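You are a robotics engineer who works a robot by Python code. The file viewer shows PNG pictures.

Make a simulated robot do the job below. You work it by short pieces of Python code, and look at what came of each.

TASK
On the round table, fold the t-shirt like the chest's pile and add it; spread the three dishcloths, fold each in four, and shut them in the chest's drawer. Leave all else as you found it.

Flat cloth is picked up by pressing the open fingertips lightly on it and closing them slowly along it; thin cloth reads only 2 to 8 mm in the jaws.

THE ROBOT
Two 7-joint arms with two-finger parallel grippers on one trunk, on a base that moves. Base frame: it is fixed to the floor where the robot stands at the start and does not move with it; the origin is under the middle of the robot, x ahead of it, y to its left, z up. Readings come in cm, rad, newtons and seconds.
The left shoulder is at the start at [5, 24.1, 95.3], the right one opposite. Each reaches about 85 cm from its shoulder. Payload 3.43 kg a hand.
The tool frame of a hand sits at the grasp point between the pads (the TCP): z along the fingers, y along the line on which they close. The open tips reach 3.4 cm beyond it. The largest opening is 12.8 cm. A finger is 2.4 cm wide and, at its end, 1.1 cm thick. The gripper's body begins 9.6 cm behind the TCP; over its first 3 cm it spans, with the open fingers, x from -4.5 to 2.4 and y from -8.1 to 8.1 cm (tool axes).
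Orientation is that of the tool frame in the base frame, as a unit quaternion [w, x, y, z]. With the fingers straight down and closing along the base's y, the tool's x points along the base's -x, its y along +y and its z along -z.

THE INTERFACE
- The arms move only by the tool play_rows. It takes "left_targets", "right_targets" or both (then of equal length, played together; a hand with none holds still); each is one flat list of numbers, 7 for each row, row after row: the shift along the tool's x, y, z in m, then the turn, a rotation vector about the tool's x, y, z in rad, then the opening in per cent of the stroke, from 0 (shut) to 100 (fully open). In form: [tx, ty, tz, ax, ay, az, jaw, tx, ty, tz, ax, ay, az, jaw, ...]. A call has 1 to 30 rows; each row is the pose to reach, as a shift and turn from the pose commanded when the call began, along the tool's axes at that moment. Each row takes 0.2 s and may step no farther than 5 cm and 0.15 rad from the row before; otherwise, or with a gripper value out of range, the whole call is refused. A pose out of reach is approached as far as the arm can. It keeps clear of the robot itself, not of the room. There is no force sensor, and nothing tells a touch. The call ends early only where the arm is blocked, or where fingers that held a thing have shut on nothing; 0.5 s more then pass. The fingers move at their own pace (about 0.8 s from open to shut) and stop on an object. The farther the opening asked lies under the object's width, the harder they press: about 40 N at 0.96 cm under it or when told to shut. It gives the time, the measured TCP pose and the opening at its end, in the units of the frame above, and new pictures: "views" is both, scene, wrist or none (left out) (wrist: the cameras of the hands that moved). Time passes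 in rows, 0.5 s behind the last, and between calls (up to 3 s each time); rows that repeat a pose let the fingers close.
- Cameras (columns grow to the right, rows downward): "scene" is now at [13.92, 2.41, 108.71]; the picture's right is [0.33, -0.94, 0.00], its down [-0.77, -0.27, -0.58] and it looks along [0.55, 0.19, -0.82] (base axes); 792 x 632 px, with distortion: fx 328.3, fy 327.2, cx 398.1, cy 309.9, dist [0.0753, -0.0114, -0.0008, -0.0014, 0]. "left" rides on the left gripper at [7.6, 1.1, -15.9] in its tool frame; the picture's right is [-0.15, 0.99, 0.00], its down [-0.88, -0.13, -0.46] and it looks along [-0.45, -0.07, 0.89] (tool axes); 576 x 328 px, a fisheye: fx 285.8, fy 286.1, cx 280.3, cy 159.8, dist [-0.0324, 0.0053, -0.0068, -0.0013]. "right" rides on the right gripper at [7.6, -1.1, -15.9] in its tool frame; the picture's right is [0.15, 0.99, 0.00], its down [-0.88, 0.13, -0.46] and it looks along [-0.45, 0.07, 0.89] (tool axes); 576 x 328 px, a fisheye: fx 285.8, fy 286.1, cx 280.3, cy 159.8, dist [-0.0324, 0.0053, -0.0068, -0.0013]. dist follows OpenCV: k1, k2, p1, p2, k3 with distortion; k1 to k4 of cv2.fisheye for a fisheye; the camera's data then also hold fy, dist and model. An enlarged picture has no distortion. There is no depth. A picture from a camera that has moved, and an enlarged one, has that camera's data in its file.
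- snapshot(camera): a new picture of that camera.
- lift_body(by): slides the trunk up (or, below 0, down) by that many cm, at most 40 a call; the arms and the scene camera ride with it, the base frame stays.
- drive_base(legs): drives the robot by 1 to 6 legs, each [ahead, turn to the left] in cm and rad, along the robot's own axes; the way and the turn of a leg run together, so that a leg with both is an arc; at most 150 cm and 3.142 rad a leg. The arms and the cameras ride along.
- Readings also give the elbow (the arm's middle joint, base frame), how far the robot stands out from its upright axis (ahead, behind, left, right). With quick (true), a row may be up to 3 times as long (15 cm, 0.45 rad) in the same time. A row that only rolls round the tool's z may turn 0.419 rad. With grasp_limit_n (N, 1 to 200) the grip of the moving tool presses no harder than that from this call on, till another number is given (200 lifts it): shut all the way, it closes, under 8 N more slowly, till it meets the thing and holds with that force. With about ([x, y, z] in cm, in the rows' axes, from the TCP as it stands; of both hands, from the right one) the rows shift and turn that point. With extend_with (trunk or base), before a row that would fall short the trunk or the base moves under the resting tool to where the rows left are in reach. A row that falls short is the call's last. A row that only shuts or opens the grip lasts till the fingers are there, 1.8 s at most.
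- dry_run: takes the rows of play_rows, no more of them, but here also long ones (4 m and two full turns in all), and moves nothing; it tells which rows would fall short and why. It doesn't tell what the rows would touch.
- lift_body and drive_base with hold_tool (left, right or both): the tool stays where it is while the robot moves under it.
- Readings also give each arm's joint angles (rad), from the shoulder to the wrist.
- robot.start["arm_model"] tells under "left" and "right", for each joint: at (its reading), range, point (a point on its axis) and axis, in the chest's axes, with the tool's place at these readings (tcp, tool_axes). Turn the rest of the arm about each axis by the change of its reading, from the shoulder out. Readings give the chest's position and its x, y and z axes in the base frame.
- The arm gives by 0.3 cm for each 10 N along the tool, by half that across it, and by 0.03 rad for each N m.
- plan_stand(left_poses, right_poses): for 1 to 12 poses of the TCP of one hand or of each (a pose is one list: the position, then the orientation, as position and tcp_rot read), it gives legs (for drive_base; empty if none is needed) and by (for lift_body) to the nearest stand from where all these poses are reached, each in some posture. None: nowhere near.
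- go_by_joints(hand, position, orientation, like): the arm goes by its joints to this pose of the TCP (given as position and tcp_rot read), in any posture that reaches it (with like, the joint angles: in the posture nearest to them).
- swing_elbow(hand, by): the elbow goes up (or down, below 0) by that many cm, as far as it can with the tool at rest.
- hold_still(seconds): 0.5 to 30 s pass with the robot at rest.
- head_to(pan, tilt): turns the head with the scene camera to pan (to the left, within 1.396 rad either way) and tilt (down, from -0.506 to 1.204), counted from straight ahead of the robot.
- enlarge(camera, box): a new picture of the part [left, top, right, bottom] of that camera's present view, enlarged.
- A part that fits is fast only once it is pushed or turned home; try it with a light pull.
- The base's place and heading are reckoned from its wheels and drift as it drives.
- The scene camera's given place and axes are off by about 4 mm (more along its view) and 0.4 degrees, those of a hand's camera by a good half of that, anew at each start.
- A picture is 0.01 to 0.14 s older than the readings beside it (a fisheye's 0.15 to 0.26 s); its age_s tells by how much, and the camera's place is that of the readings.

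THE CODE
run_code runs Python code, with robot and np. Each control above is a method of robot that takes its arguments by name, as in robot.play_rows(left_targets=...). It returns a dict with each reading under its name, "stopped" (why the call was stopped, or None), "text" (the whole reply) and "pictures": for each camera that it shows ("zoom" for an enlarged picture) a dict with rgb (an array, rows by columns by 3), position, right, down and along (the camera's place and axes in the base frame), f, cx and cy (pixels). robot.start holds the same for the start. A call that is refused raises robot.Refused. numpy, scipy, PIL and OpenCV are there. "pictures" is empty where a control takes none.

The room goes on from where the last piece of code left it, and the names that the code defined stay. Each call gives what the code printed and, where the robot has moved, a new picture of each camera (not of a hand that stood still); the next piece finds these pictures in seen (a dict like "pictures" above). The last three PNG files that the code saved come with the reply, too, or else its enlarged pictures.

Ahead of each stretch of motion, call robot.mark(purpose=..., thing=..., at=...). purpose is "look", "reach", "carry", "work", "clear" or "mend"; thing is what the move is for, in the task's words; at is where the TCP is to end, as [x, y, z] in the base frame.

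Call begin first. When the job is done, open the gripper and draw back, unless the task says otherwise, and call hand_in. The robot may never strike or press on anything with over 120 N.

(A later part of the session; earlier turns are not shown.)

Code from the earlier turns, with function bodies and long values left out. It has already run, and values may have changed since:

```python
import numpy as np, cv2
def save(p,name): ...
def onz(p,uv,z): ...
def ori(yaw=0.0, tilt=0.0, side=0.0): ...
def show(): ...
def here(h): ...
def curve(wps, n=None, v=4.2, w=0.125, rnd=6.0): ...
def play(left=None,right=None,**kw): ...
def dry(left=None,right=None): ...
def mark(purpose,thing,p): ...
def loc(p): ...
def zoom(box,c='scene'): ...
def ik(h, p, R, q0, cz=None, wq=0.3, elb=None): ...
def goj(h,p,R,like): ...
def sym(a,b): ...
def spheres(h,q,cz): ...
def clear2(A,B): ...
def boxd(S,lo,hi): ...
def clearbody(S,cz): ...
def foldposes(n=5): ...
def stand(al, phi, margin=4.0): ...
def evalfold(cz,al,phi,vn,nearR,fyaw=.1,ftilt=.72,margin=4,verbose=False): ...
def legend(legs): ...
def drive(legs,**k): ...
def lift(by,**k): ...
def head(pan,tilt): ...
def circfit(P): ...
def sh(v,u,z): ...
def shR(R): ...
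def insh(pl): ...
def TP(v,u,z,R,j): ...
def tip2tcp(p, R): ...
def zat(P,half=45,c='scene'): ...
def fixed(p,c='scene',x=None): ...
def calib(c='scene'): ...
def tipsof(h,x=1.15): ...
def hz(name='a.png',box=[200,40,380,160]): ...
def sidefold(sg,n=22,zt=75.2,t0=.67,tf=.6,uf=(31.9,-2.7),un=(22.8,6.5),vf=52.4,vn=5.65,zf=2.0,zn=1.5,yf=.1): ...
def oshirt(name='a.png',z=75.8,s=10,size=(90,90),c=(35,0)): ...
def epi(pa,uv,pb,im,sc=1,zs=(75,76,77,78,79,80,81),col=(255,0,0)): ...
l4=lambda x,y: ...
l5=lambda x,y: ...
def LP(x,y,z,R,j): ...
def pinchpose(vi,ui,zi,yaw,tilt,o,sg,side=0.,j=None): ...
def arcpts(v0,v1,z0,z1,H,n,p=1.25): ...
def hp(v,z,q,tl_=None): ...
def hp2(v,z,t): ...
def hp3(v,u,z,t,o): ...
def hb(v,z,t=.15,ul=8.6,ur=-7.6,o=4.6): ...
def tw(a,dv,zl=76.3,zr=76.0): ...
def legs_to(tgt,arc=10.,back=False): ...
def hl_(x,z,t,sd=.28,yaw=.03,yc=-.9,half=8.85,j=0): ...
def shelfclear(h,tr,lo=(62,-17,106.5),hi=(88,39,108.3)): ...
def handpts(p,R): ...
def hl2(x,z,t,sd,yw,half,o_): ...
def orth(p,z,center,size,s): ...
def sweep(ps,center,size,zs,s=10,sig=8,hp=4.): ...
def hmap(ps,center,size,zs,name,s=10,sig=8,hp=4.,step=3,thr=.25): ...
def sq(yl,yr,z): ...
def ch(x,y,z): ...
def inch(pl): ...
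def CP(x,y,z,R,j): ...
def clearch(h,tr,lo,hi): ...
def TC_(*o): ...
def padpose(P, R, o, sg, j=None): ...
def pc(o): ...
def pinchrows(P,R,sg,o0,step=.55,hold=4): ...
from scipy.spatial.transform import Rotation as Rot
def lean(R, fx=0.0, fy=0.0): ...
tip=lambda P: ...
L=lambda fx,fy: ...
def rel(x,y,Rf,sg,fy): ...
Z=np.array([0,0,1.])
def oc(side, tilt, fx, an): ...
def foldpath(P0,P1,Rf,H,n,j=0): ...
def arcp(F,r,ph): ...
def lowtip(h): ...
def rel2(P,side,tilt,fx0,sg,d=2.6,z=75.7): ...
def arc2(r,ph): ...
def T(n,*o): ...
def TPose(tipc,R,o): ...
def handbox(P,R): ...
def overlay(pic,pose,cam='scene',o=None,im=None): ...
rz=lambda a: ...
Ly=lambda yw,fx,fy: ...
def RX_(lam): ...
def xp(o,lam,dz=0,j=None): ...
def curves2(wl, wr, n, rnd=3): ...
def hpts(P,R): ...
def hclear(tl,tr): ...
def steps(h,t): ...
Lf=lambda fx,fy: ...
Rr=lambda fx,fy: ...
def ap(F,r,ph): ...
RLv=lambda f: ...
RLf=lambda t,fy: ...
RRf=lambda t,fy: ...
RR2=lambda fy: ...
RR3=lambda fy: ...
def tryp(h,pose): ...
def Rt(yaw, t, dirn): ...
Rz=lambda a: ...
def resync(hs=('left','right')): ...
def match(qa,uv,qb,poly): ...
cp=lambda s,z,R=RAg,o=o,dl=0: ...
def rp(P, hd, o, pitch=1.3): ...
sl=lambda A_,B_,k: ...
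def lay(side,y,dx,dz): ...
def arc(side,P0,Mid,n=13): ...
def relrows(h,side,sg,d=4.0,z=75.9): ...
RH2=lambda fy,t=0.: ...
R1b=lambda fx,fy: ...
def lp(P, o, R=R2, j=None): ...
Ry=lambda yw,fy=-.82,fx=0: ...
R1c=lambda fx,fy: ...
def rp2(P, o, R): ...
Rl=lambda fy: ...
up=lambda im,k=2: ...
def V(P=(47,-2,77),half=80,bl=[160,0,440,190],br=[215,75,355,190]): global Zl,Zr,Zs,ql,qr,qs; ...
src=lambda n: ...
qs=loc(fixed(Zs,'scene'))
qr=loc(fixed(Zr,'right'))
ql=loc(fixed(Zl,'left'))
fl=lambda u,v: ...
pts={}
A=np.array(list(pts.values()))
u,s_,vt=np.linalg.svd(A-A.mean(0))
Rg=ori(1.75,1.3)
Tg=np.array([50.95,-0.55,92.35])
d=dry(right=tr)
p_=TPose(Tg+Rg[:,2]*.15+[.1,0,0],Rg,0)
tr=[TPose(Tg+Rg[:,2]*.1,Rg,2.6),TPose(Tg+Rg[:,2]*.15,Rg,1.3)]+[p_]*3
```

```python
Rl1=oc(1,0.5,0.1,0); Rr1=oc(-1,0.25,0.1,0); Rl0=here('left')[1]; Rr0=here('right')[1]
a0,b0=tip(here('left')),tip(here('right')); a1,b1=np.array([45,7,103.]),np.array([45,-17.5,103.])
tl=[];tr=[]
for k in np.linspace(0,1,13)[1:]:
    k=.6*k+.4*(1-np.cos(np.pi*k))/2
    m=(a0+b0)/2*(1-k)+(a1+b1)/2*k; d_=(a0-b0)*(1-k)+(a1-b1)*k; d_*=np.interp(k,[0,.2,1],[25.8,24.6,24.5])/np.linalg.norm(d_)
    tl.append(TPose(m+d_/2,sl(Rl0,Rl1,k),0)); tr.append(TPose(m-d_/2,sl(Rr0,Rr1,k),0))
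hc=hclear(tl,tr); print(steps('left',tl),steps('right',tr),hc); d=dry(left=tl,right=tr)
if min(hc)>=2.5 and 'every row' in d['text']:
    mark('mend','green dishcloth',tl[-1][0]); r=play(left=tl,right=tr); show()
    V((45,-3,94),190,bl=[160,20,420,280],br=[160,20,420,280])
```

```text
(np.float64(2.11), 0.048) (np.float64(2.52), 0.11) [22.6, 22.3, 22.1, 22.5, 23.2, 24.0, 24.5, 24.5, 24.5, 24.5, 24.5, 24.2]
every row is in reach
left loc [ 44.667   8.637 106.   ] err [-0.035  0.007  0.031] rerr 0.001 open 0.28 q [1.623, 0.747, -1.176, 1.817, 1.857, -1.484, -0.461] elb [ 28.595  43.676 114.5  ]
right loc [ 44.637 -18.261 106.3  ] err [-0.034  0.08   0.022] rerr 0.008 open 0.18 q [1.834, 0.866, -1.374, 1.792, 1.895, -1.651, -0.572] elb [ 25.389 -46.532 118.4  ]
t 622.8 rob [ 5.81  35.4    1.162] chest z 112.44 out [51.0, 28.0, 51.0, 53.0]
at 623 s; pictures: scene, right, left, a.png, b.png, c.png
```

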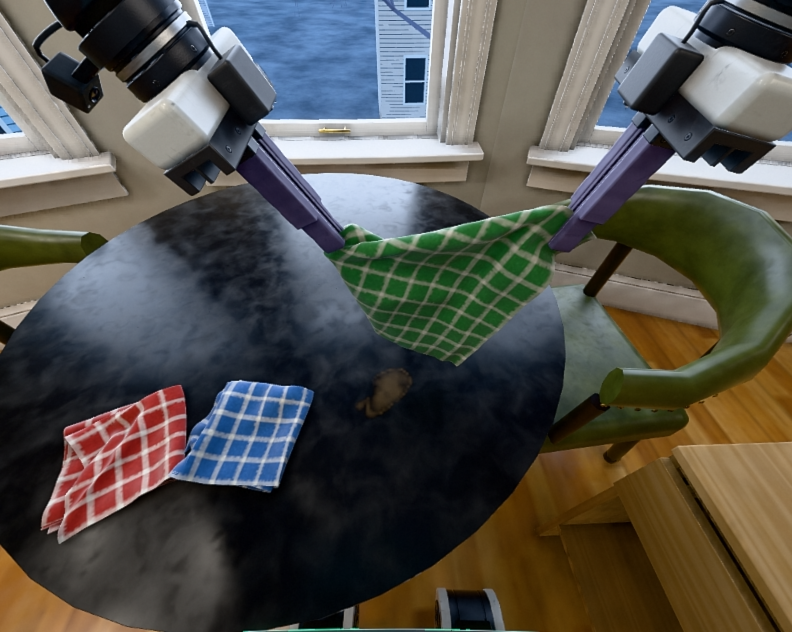

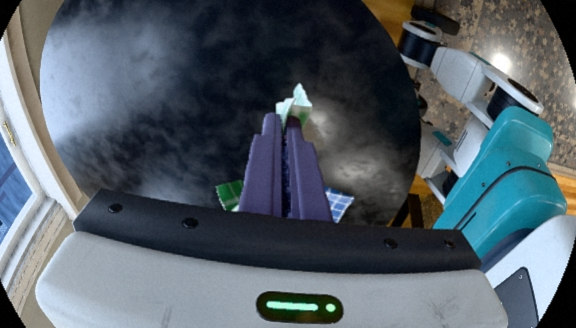

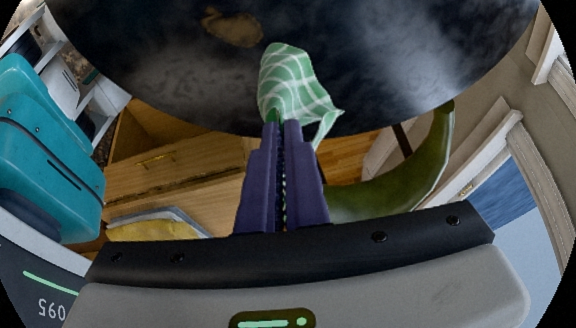

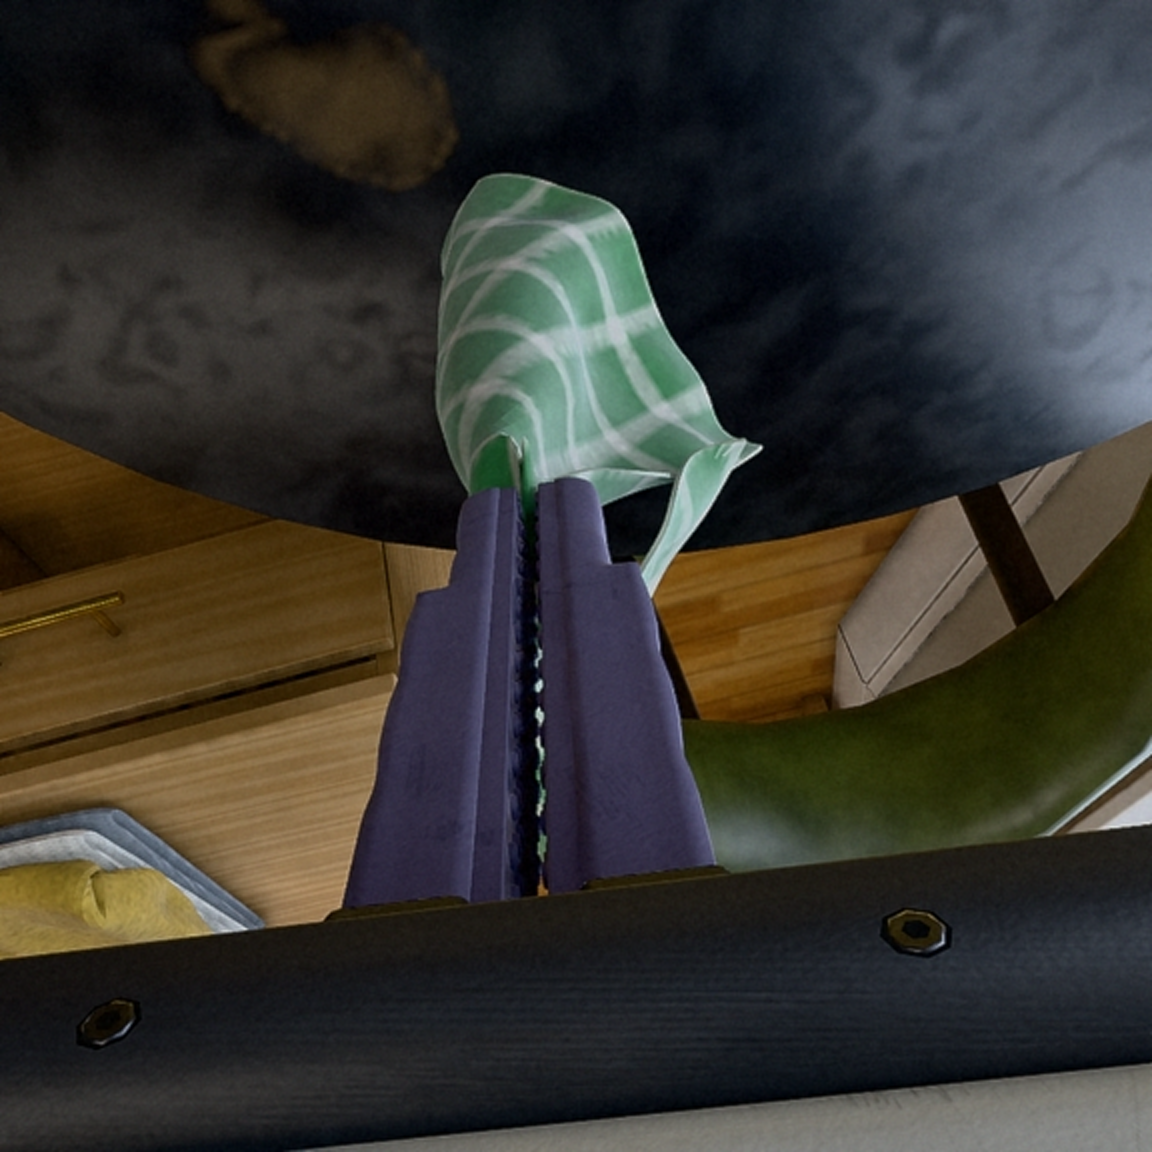

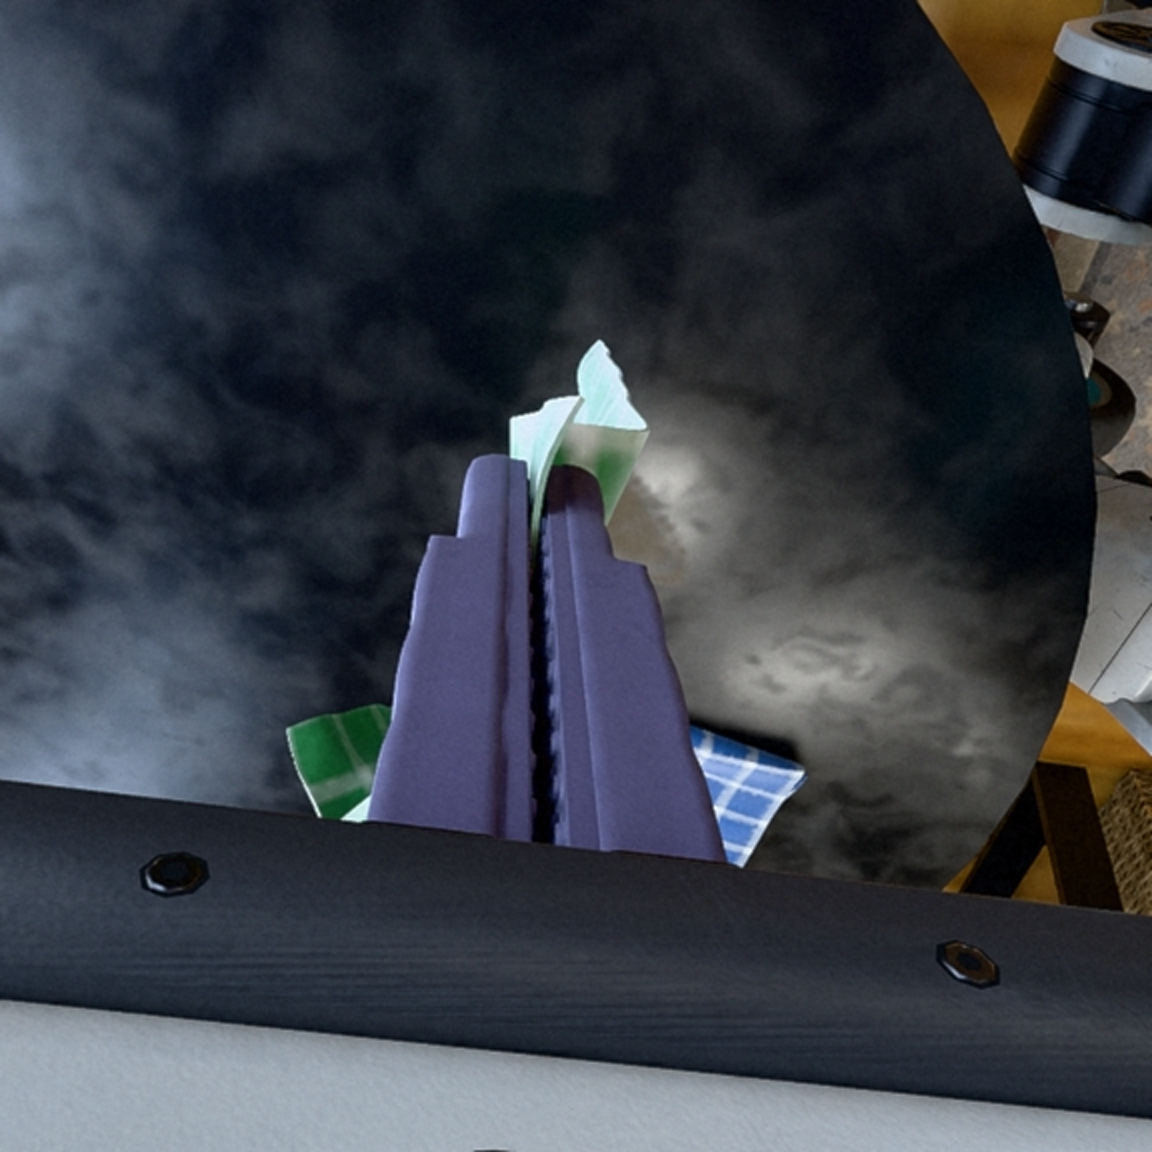

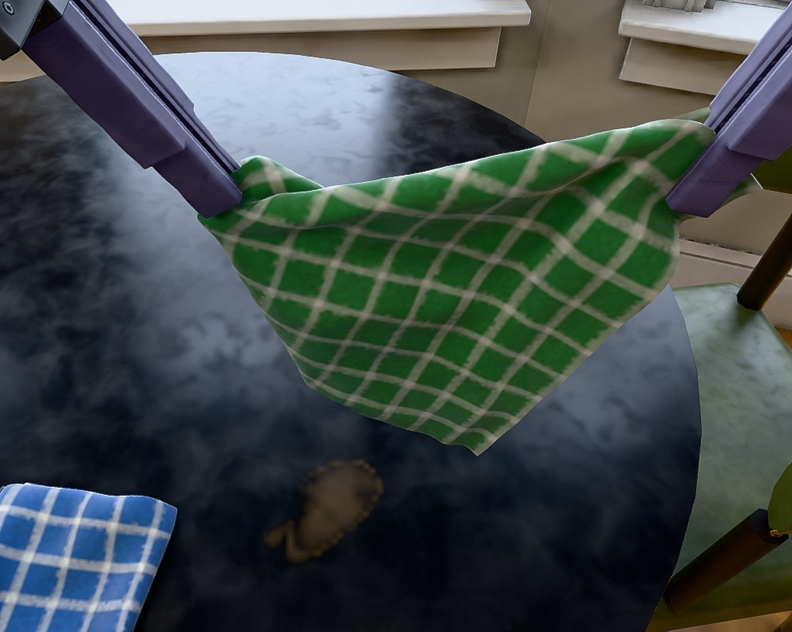

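```python
Zl=zoom([290,80,370,160],'left'); Zr=zoom([200,160,260,220],'right'); ql=loc(fixed(Zl,'left')); qr=loc(fixed(Zr,'right'))
save(up(Zl['rgb']),'a.png'); save(up(Zr['rgb']),'b.png')
```

```text
at 625 s; pictures: a.png, b.png
```

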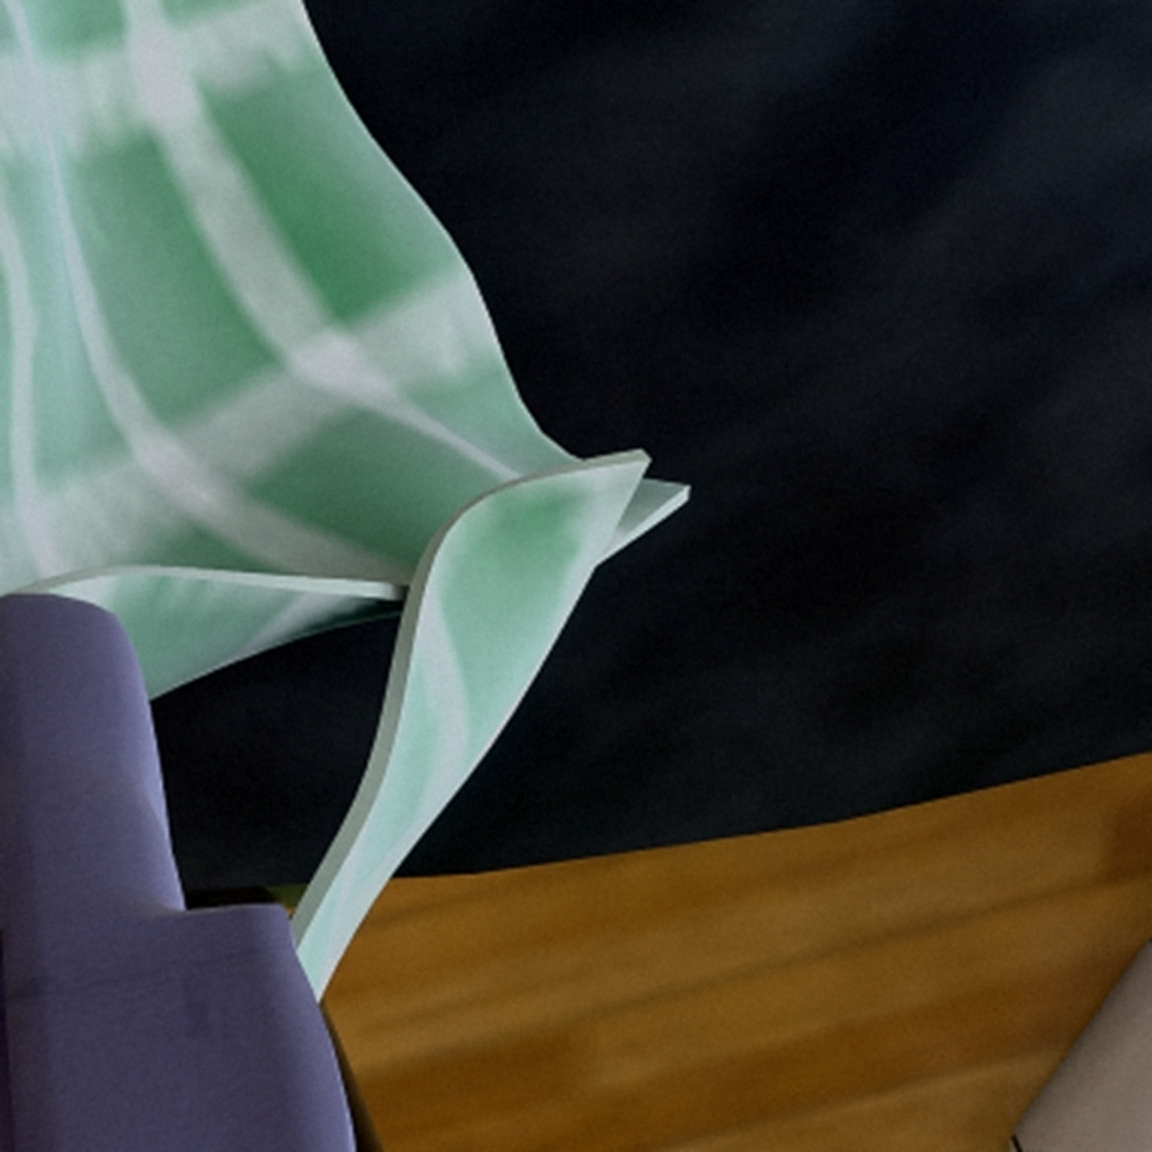

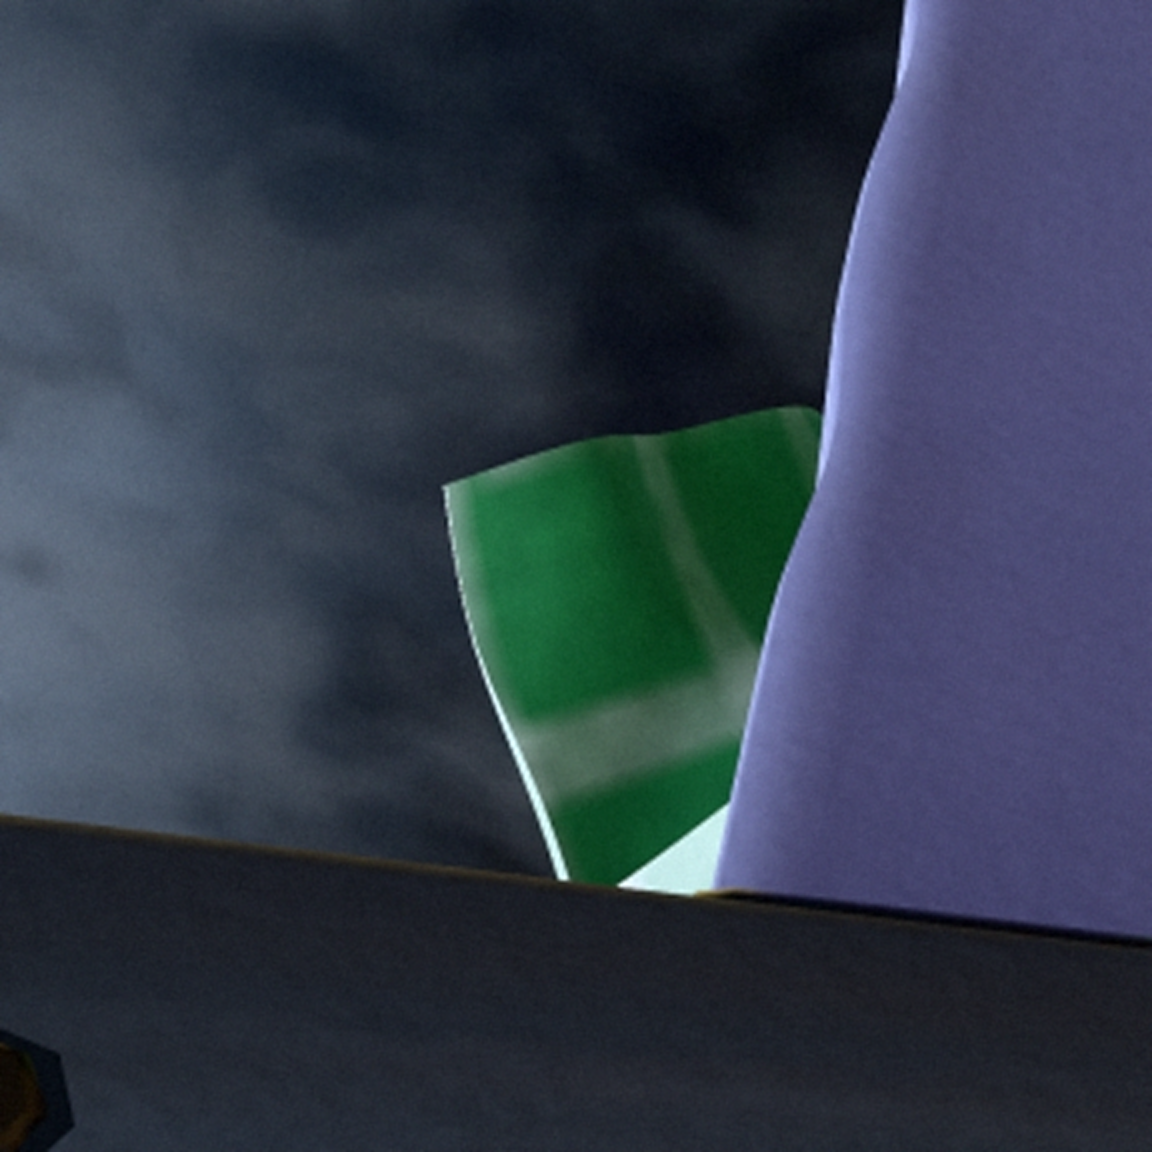

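```python
J=T('J',(ql,(345,245)),(qr,(222,243)))
a=tip(here('left')); b=tip(here('right'))
for z in (92,94,95,96,97,98,100): P=onz(ql,(324,228),z); print(z,P.round(1),np.linalg.norm(P-a).round(1),np.linalg.norm(P-b).round(1))
print([onz(qs,(478,455),z).round(1) for z in (76,78,80)])
```

```text
J [52.07 -0.93 94.74] [0.05, 0.05]
92 [52.7 -3.4 92. ] 17.0 19.4
94 [52.  -1.2 94. ] 14.1 19.9
95 [51.7 -0.1 95. ] 12.6 20.2
96 [51.3  1.  96. ] 11.2 20.7
97 [51.   2.1 97. ] 9.8 21.3
98 [50.6  3.1 98. ] 8.5 22.0
100 [ 50.    5.3 100. ] 6.0 23.6
[array([ 45.7, -10.3,  76. ]), array([44.5, -9.9, 78. ]), array([43.2, -9.5, 80. ])]
at 625 s; pictures: none, as the robot has not moved
```

```python
an=0.52
wl=[here('left'),TPose((48.5,16.5,102),oc(1,.45,.15,an),0),TPose((41,11,92),oc(1,.35,.15,an),0),TPose((32.5,3.5,82),oc(1,.22,.1,an),0),TPose((29.5,1,79.5),oc(1,.18,.05,an),0)]
wr=[here('right'),TPose((60.5,-4.5,102),oc(-1,.25,.4,an),0),TPose((53,-10,90.5),oc(-1,.18,.35,an),0),TPose((44.2,-17.7,78),oc(-1,.08,.28,an),0),TPose((41.2,-20,76.1),oc(-1,.06,.25,an),0)]
def sync(wl,wr,ns,rnd=3):
    out=[]
    for w in (wl,wr):
        D=[w[0]]
        for a,b,n in zip(w[:-1],w[1:],ns):
            for k in np.linspace(0,1,n*10+1)[1:]: D.append((a[0]*(1-k)+b[0]*k,sl(a[1],b[1],k),a[2]*(1-k)+b[2]*k))
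        P=np.array([d[0] for d in D]); rv=[d[1] for d in D]; N=len(D)-1; rows=[]
        for i in range(10,N+1,10):
            m=min(12,N-i,i); idx=range(i-m,i+m+1)
            rows.append((P[i-m:i+m+1].mean(0),Rot.from_matrix([rv[j] for j in idx]).mean().as_matrix(),D[i][2]))
        out.append(rows)
    return out
tl,tr=sync(wl,wr,[7,4,5,2])
hc=hclear(tl,tr); print(steps('left',tl),steps('right',tr),min(hc)); d=dry(left=tl,right=tr)
print([round(float(np.linalg.norm(tip(a)-tip(b))),1) for a,b in zip(tl,tr)])
```

```text
(np.float64(3.4), 0.076) (np.float64(3.65), 0.086) 16.8
every row is in reach
[24.0, 23.7, 23.5, 23.5, 23.6, 23.8, 24.1, 24.2, 24.2, 24.2, 24.2, 24.3, 24.3, 24.4, 24.5, 24.5, 24.4, 24.3]
at 625 s; pictures: scene
```

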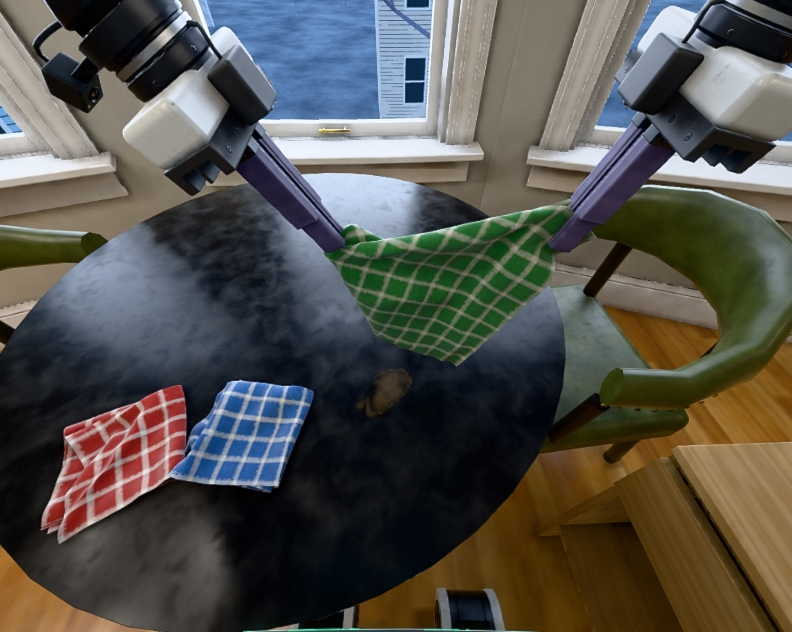

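```python
mark('mend','green dishcloth',tr[-1][0]); r=play(left=tl,right=tr); show()
V((44,-7,76),130,bl=[160,20,420,280],br=[160,20,420,280])
```

```text
left loc [29.076  1.534 82.83 ] err [ 0.024  0.089 -0.011] rerr 0.006 open 0.28 q [1.353, 0.386, -1.637, 2.269, 1.15, -1.503, 0.834] elb [ 33.43   33.771 106.   ]
right loc [ 40.42  -20.426  79.44 ] err [-0.153  0.168  0.052] rerr 0.008 open 0.18 q [1.34, 1.044, -1.667, 2.129, 1.216, -1.148, -0.948] elb [ 21.441 -49.997 108.3  ]
t 628.8 rob [ 5.8   35.4    1.162] chest z 112.49 out [46.0, 28.0, 40.0, 56.0]
at 629 s; pictures: scene, right, left, a.png, b.png, c.png
```

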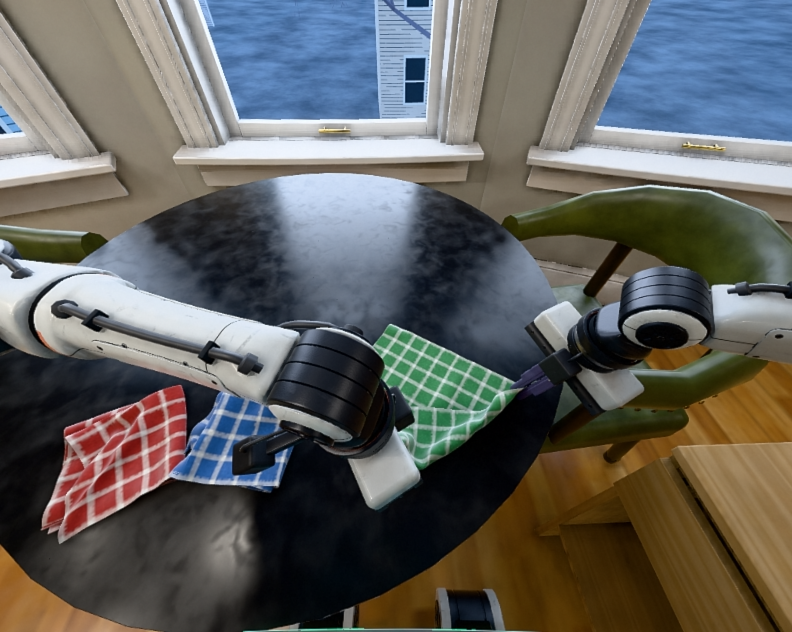

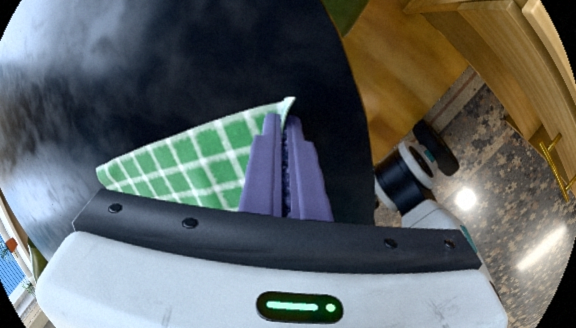

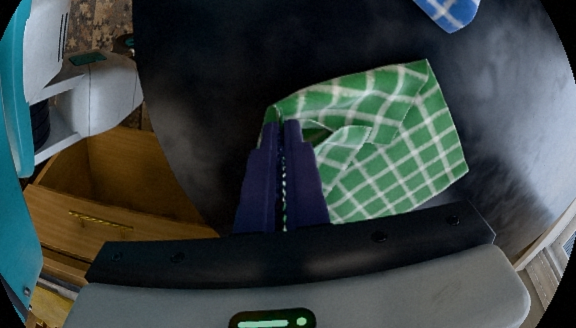

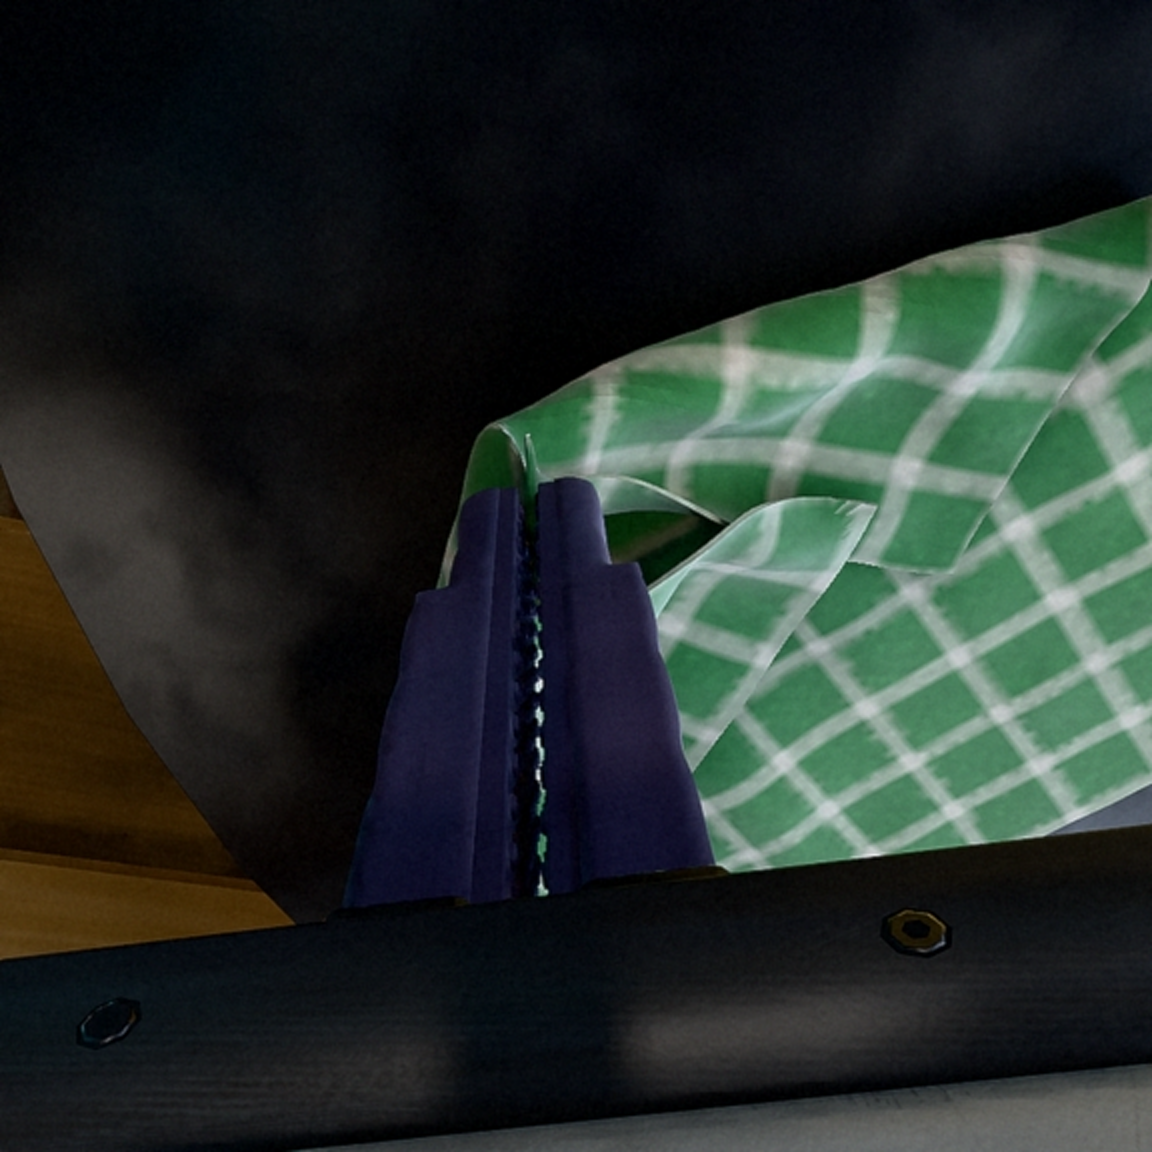

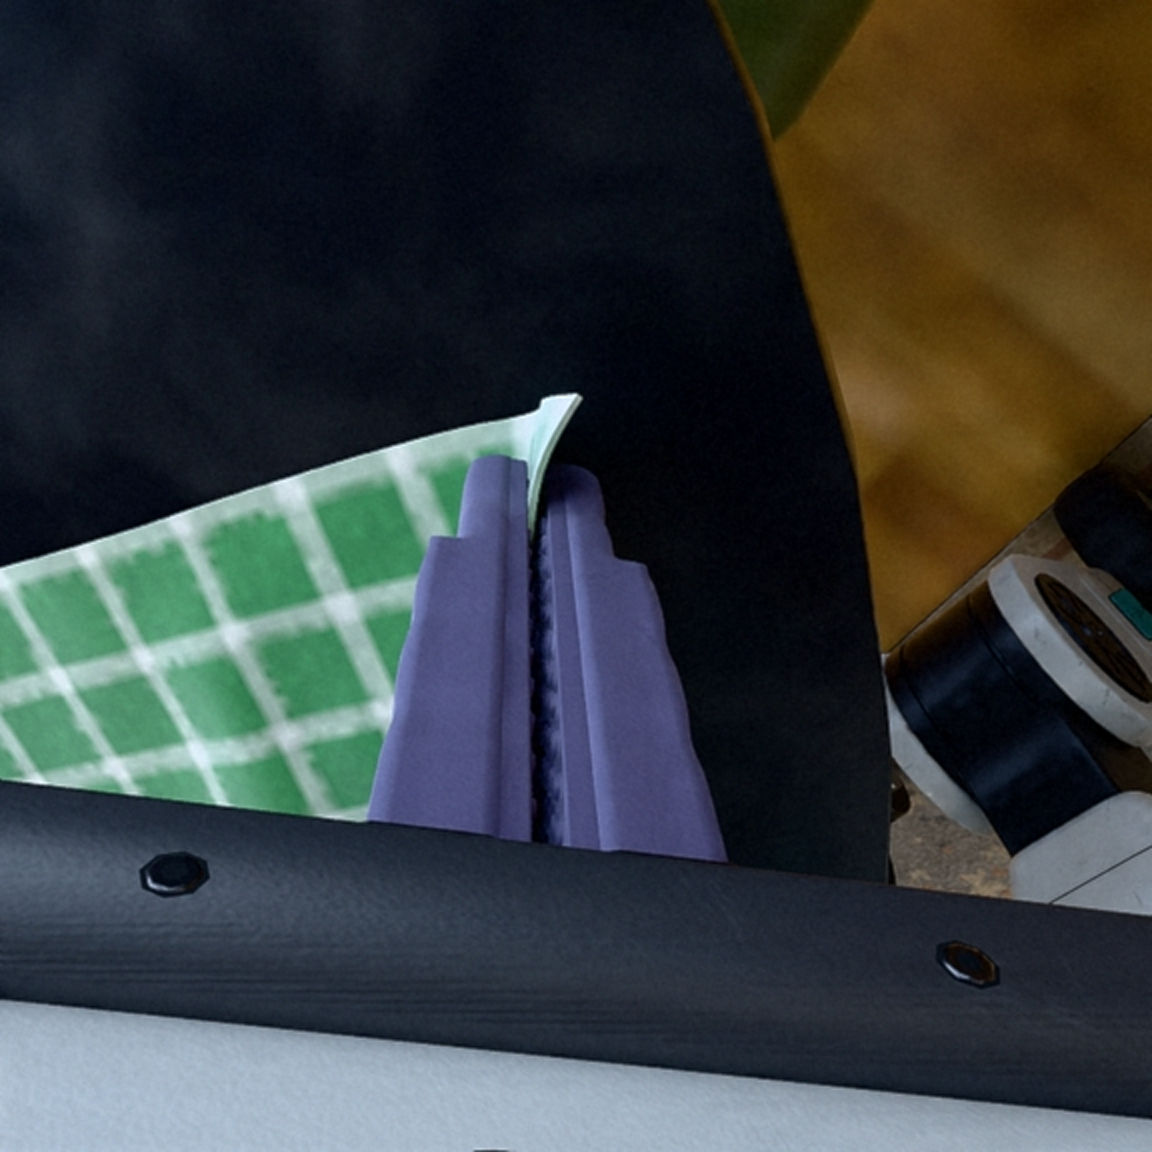

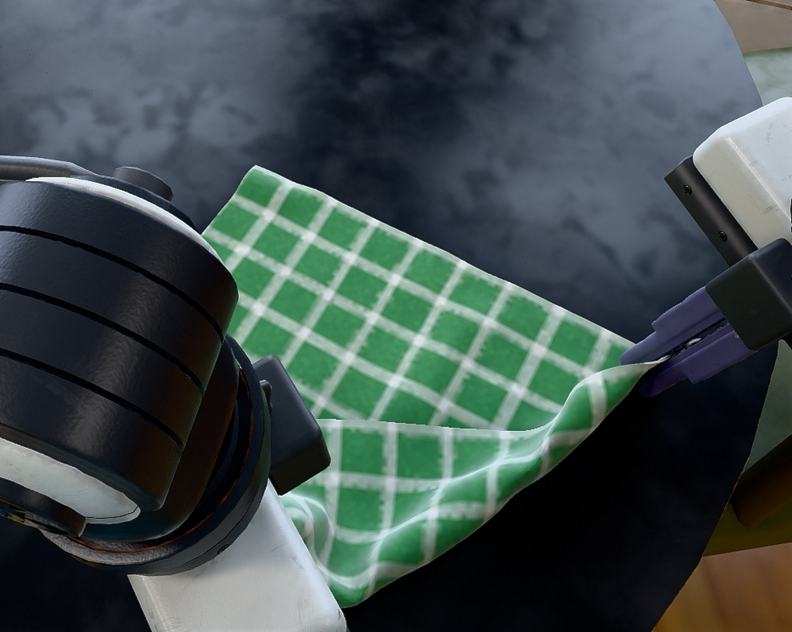

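```python
HA=onz(qs,(256,166),75.15); H9=onz(qs,(600,325),75.15); print(HA,H9); phi=np.arctan2(*(HA-H9)[1::-1]); print(phi)
eh=np.array([np.cos(phi),np.sin(phi),0]); nh=np.array([np.sin(phi),-np.cos(phi),0])  # nh points off the cloth
RLp=ori(phi-np.pi,0); RRp=ori(phi,0); print(RLp[:,1],RRp[:,1],nh)
PL=HA-1.9*eh-3.15*nh; PL[2]=74.92
e1=np.array([np.cos(an),np.sin(an),0]); e2=np.array([-np.sin(an),np.cos(an),0])
P=tip(here('right')); P[2]=75.9
tr=[padpose(P+e1*.3,oc(-1,.04,.2,an),1.3,-1),padpose(P+e1*.3,oc(-1,.03,.1,an),2.6,-1)]
P[2]=75.7; db=np.array([np.cos(.7),np.sin(.7),0])
tr+=[padpose(P-db*x,oc(-1,.03,0,an),3.0,-1) for x in (.8,2.2,3.6)]
tr+=curve([tr[-1],TPose(tip(tr[-1])+[0,0,3.5],ori(1.9,.05),3.6),TPose((40.5,-22.5,81),ori(phi,.05),4.3)],n=9,rnd=2)
p0,R0,_=here('left')
tl=[(p0,R0,pc(1.5)),(p0+[0,0,.3],R0,pc(3))]
tl+=curve([tl[-1],(p0+[0,1,4.5],R0,pc(4.3)),TPose((43,3,85.5),lean(ori(-1.6,.1),.1,0),4.3),padpose(PL+Z*5,lean(RLp,.04,0),4.3,-1)],n=12,v=1e4,w=1e4,rnd=3)
hc=hclear(tl,tr); print(len(tl),len(tr),steps('left',tl),steps('right',tr),min(hc)); d=dry(left=tl,right=tr)
fin=[padpose(PL,RLp,4.3,-1)]
if min(hc)>=2.5 and 'every row' in d['text']:
    mark('reach','green dishcloth corners',tl[-1][0]); r=play(left=tl,right=tr); show()
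    V((46,-9,76),130,bl=[200,30,380,210],br=[200,30,380,210])
```

```text
[55.761  1.613 75.15 ] [ 44.323 -18.275  75.15 ]
1.0488770626998476
[ 0.867 -0.499  0.   ] [-0.867  0.499  0.   ] [ 0.867 -0.499  0.   ]
14 14 (np.float64(3.1), 0.134) (np.float64(1.9), 0.126) 13.9
every row is in reach
left loc [53.815  0.601 83.45 ] err [-0.07   0.004  0.035] rerr 0.004 open 4.21 q [1.484, 0.099, -1.614, 1.119, 1.478, -1.464, -1.068] elb [ 35.552  25.1   109.7  ]
right loc [ 40.272 -22.474  84.46 ] err [-0.144  0.174  0.064] rerr 0.006 open 4.39 q [1.475, 0.977, -1.607, 2.04, 1.471, -1.44, 0.026] elb [ 23.515 -48.772 110.6  ]
t 632.1 rob [ 5.8   35.4    1.162] chest z 112.47 out [60.0, 28.0, 31.0, 55.0]
at 632 s; pictures: scene, right, left, a.png, b.png, c.png
```

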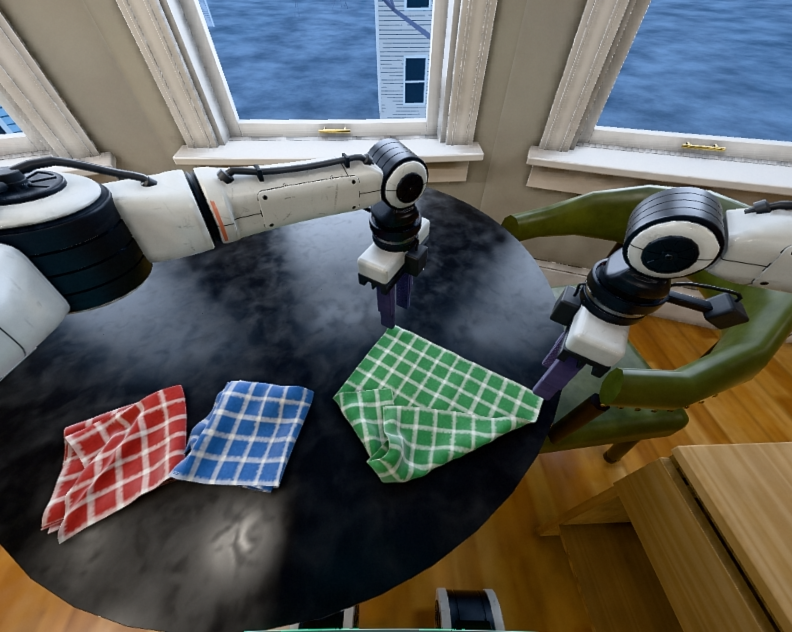

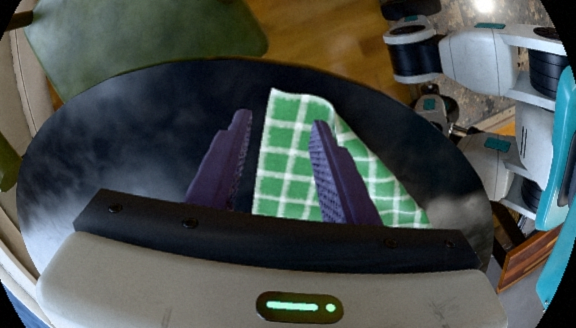

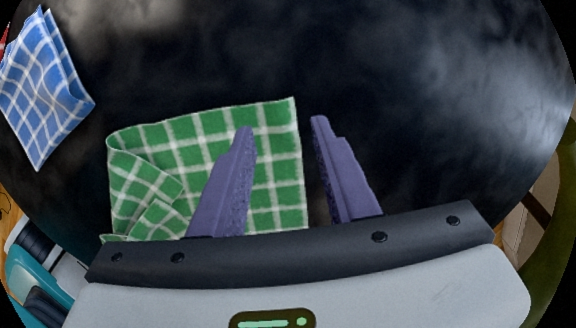

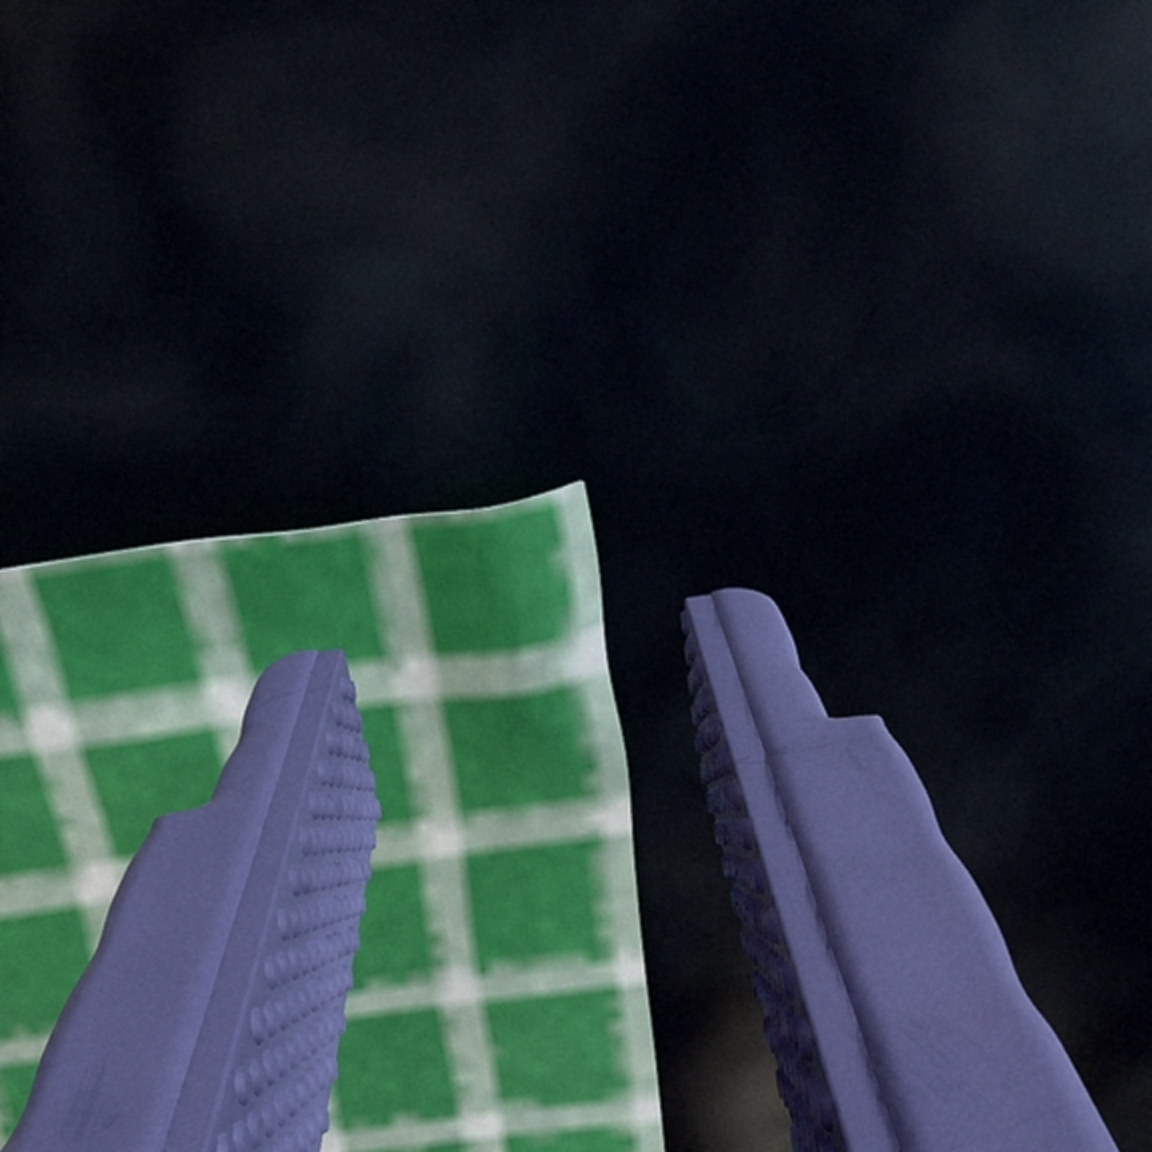

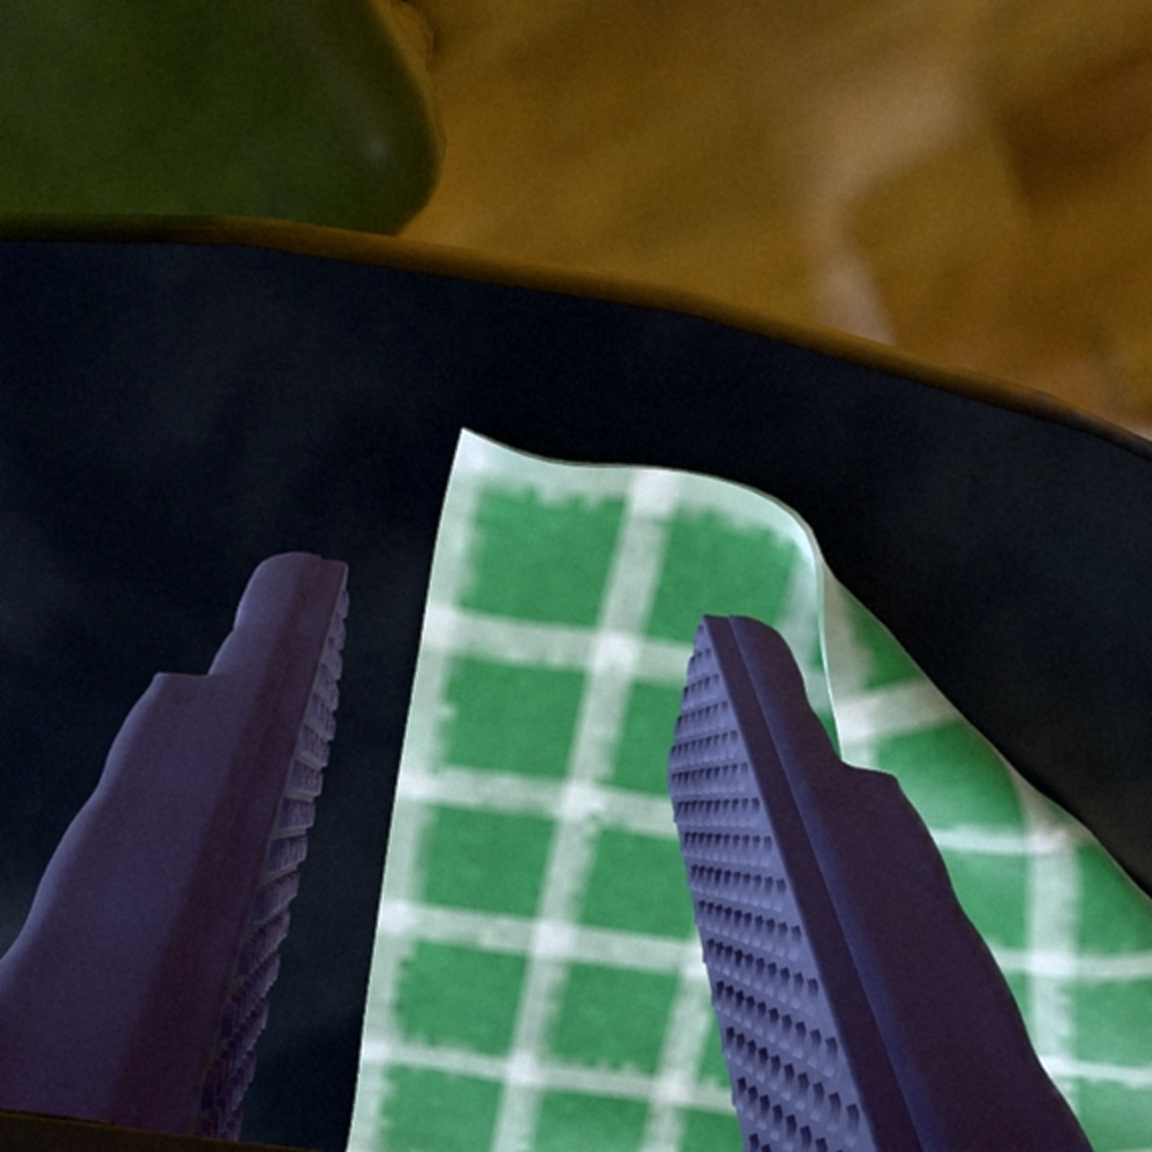

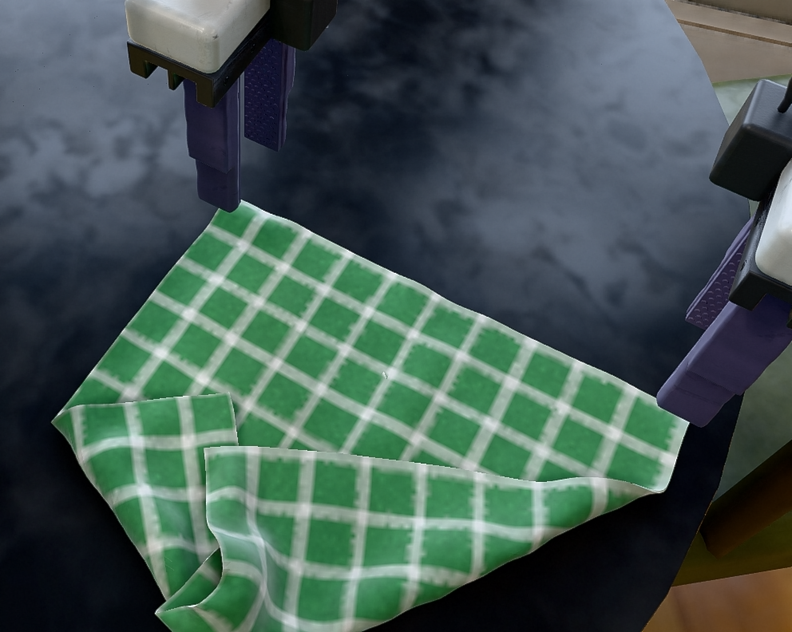

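```python
HA=onz(ql,(291.5,240.5),75.2); HA2=onz(ql,(330,565),75.15); G=onz(qr,(231.5,214.5),75.2); G2=onz(qr,(176,565),75.15); print(HA,HA2,G,G2)
T('HA',(ql,(291.5,240.5)),(qs,(243,201)))
phi=np.arctan2(*(HA-G)[1::-1]); print(phi,np.linalg.norm(HA-G))
eh=np.array([np.cos(phi),np.sin(phi),0]); nh=np.array([np.sin(phi),-np.cos(phi),0])
RLp=ori(phi-np.pi,0); RRp=ori(phi,0)
PL=HA-1.9*eh-3.1*nh; PR=G+1.9*eh-3.1*nh; PL[2]=PR[2]=74.92
tl=[padpose(PL+Z*3,RLp,4.3,-1),padpose(PL+Z*1.0,RLp,4.3,-1),padpose(PL,RLp,4.3,-1)]+pinchrows(PL,RLp,-1,4.3)
tr=[padpose(PR+Z*3.3,RRp,4.3,1),padpose(PR+Z*1.0,RRp,4.3,1),padpose(PR,RRp,4.3,1)]+pinchrows(PR,RRp,1,4.3)
print(PL,PR,steps('left',tl),steps('right',tr),min(hclear(tl,tr))); d=dry(left=tl,right=tr)
save(np.hstack([overlay(Zl,tl[2],'left'),overlay(Zr,tr[2],'right')]),'a.png')
```

```text
[55.969  1.343 75.2  ] [49.887 -8.89  75.15 ] [ 40.445 -24.     75.2  ] [ 47.844 -11.983  75.15 ]
HA [55.96  0.83 74.24] [0.3, 0.3]
1.0212028136317273 29.71941600049423
[52.333  1.342 74.92 ] [ 38.794 -20.76   74.92 ] (np.float64(2.15), 0.049) (np.float64(2.89), 0.057) 15.3
every row is in reach
at 632 s; pictures: scene, a.png
```

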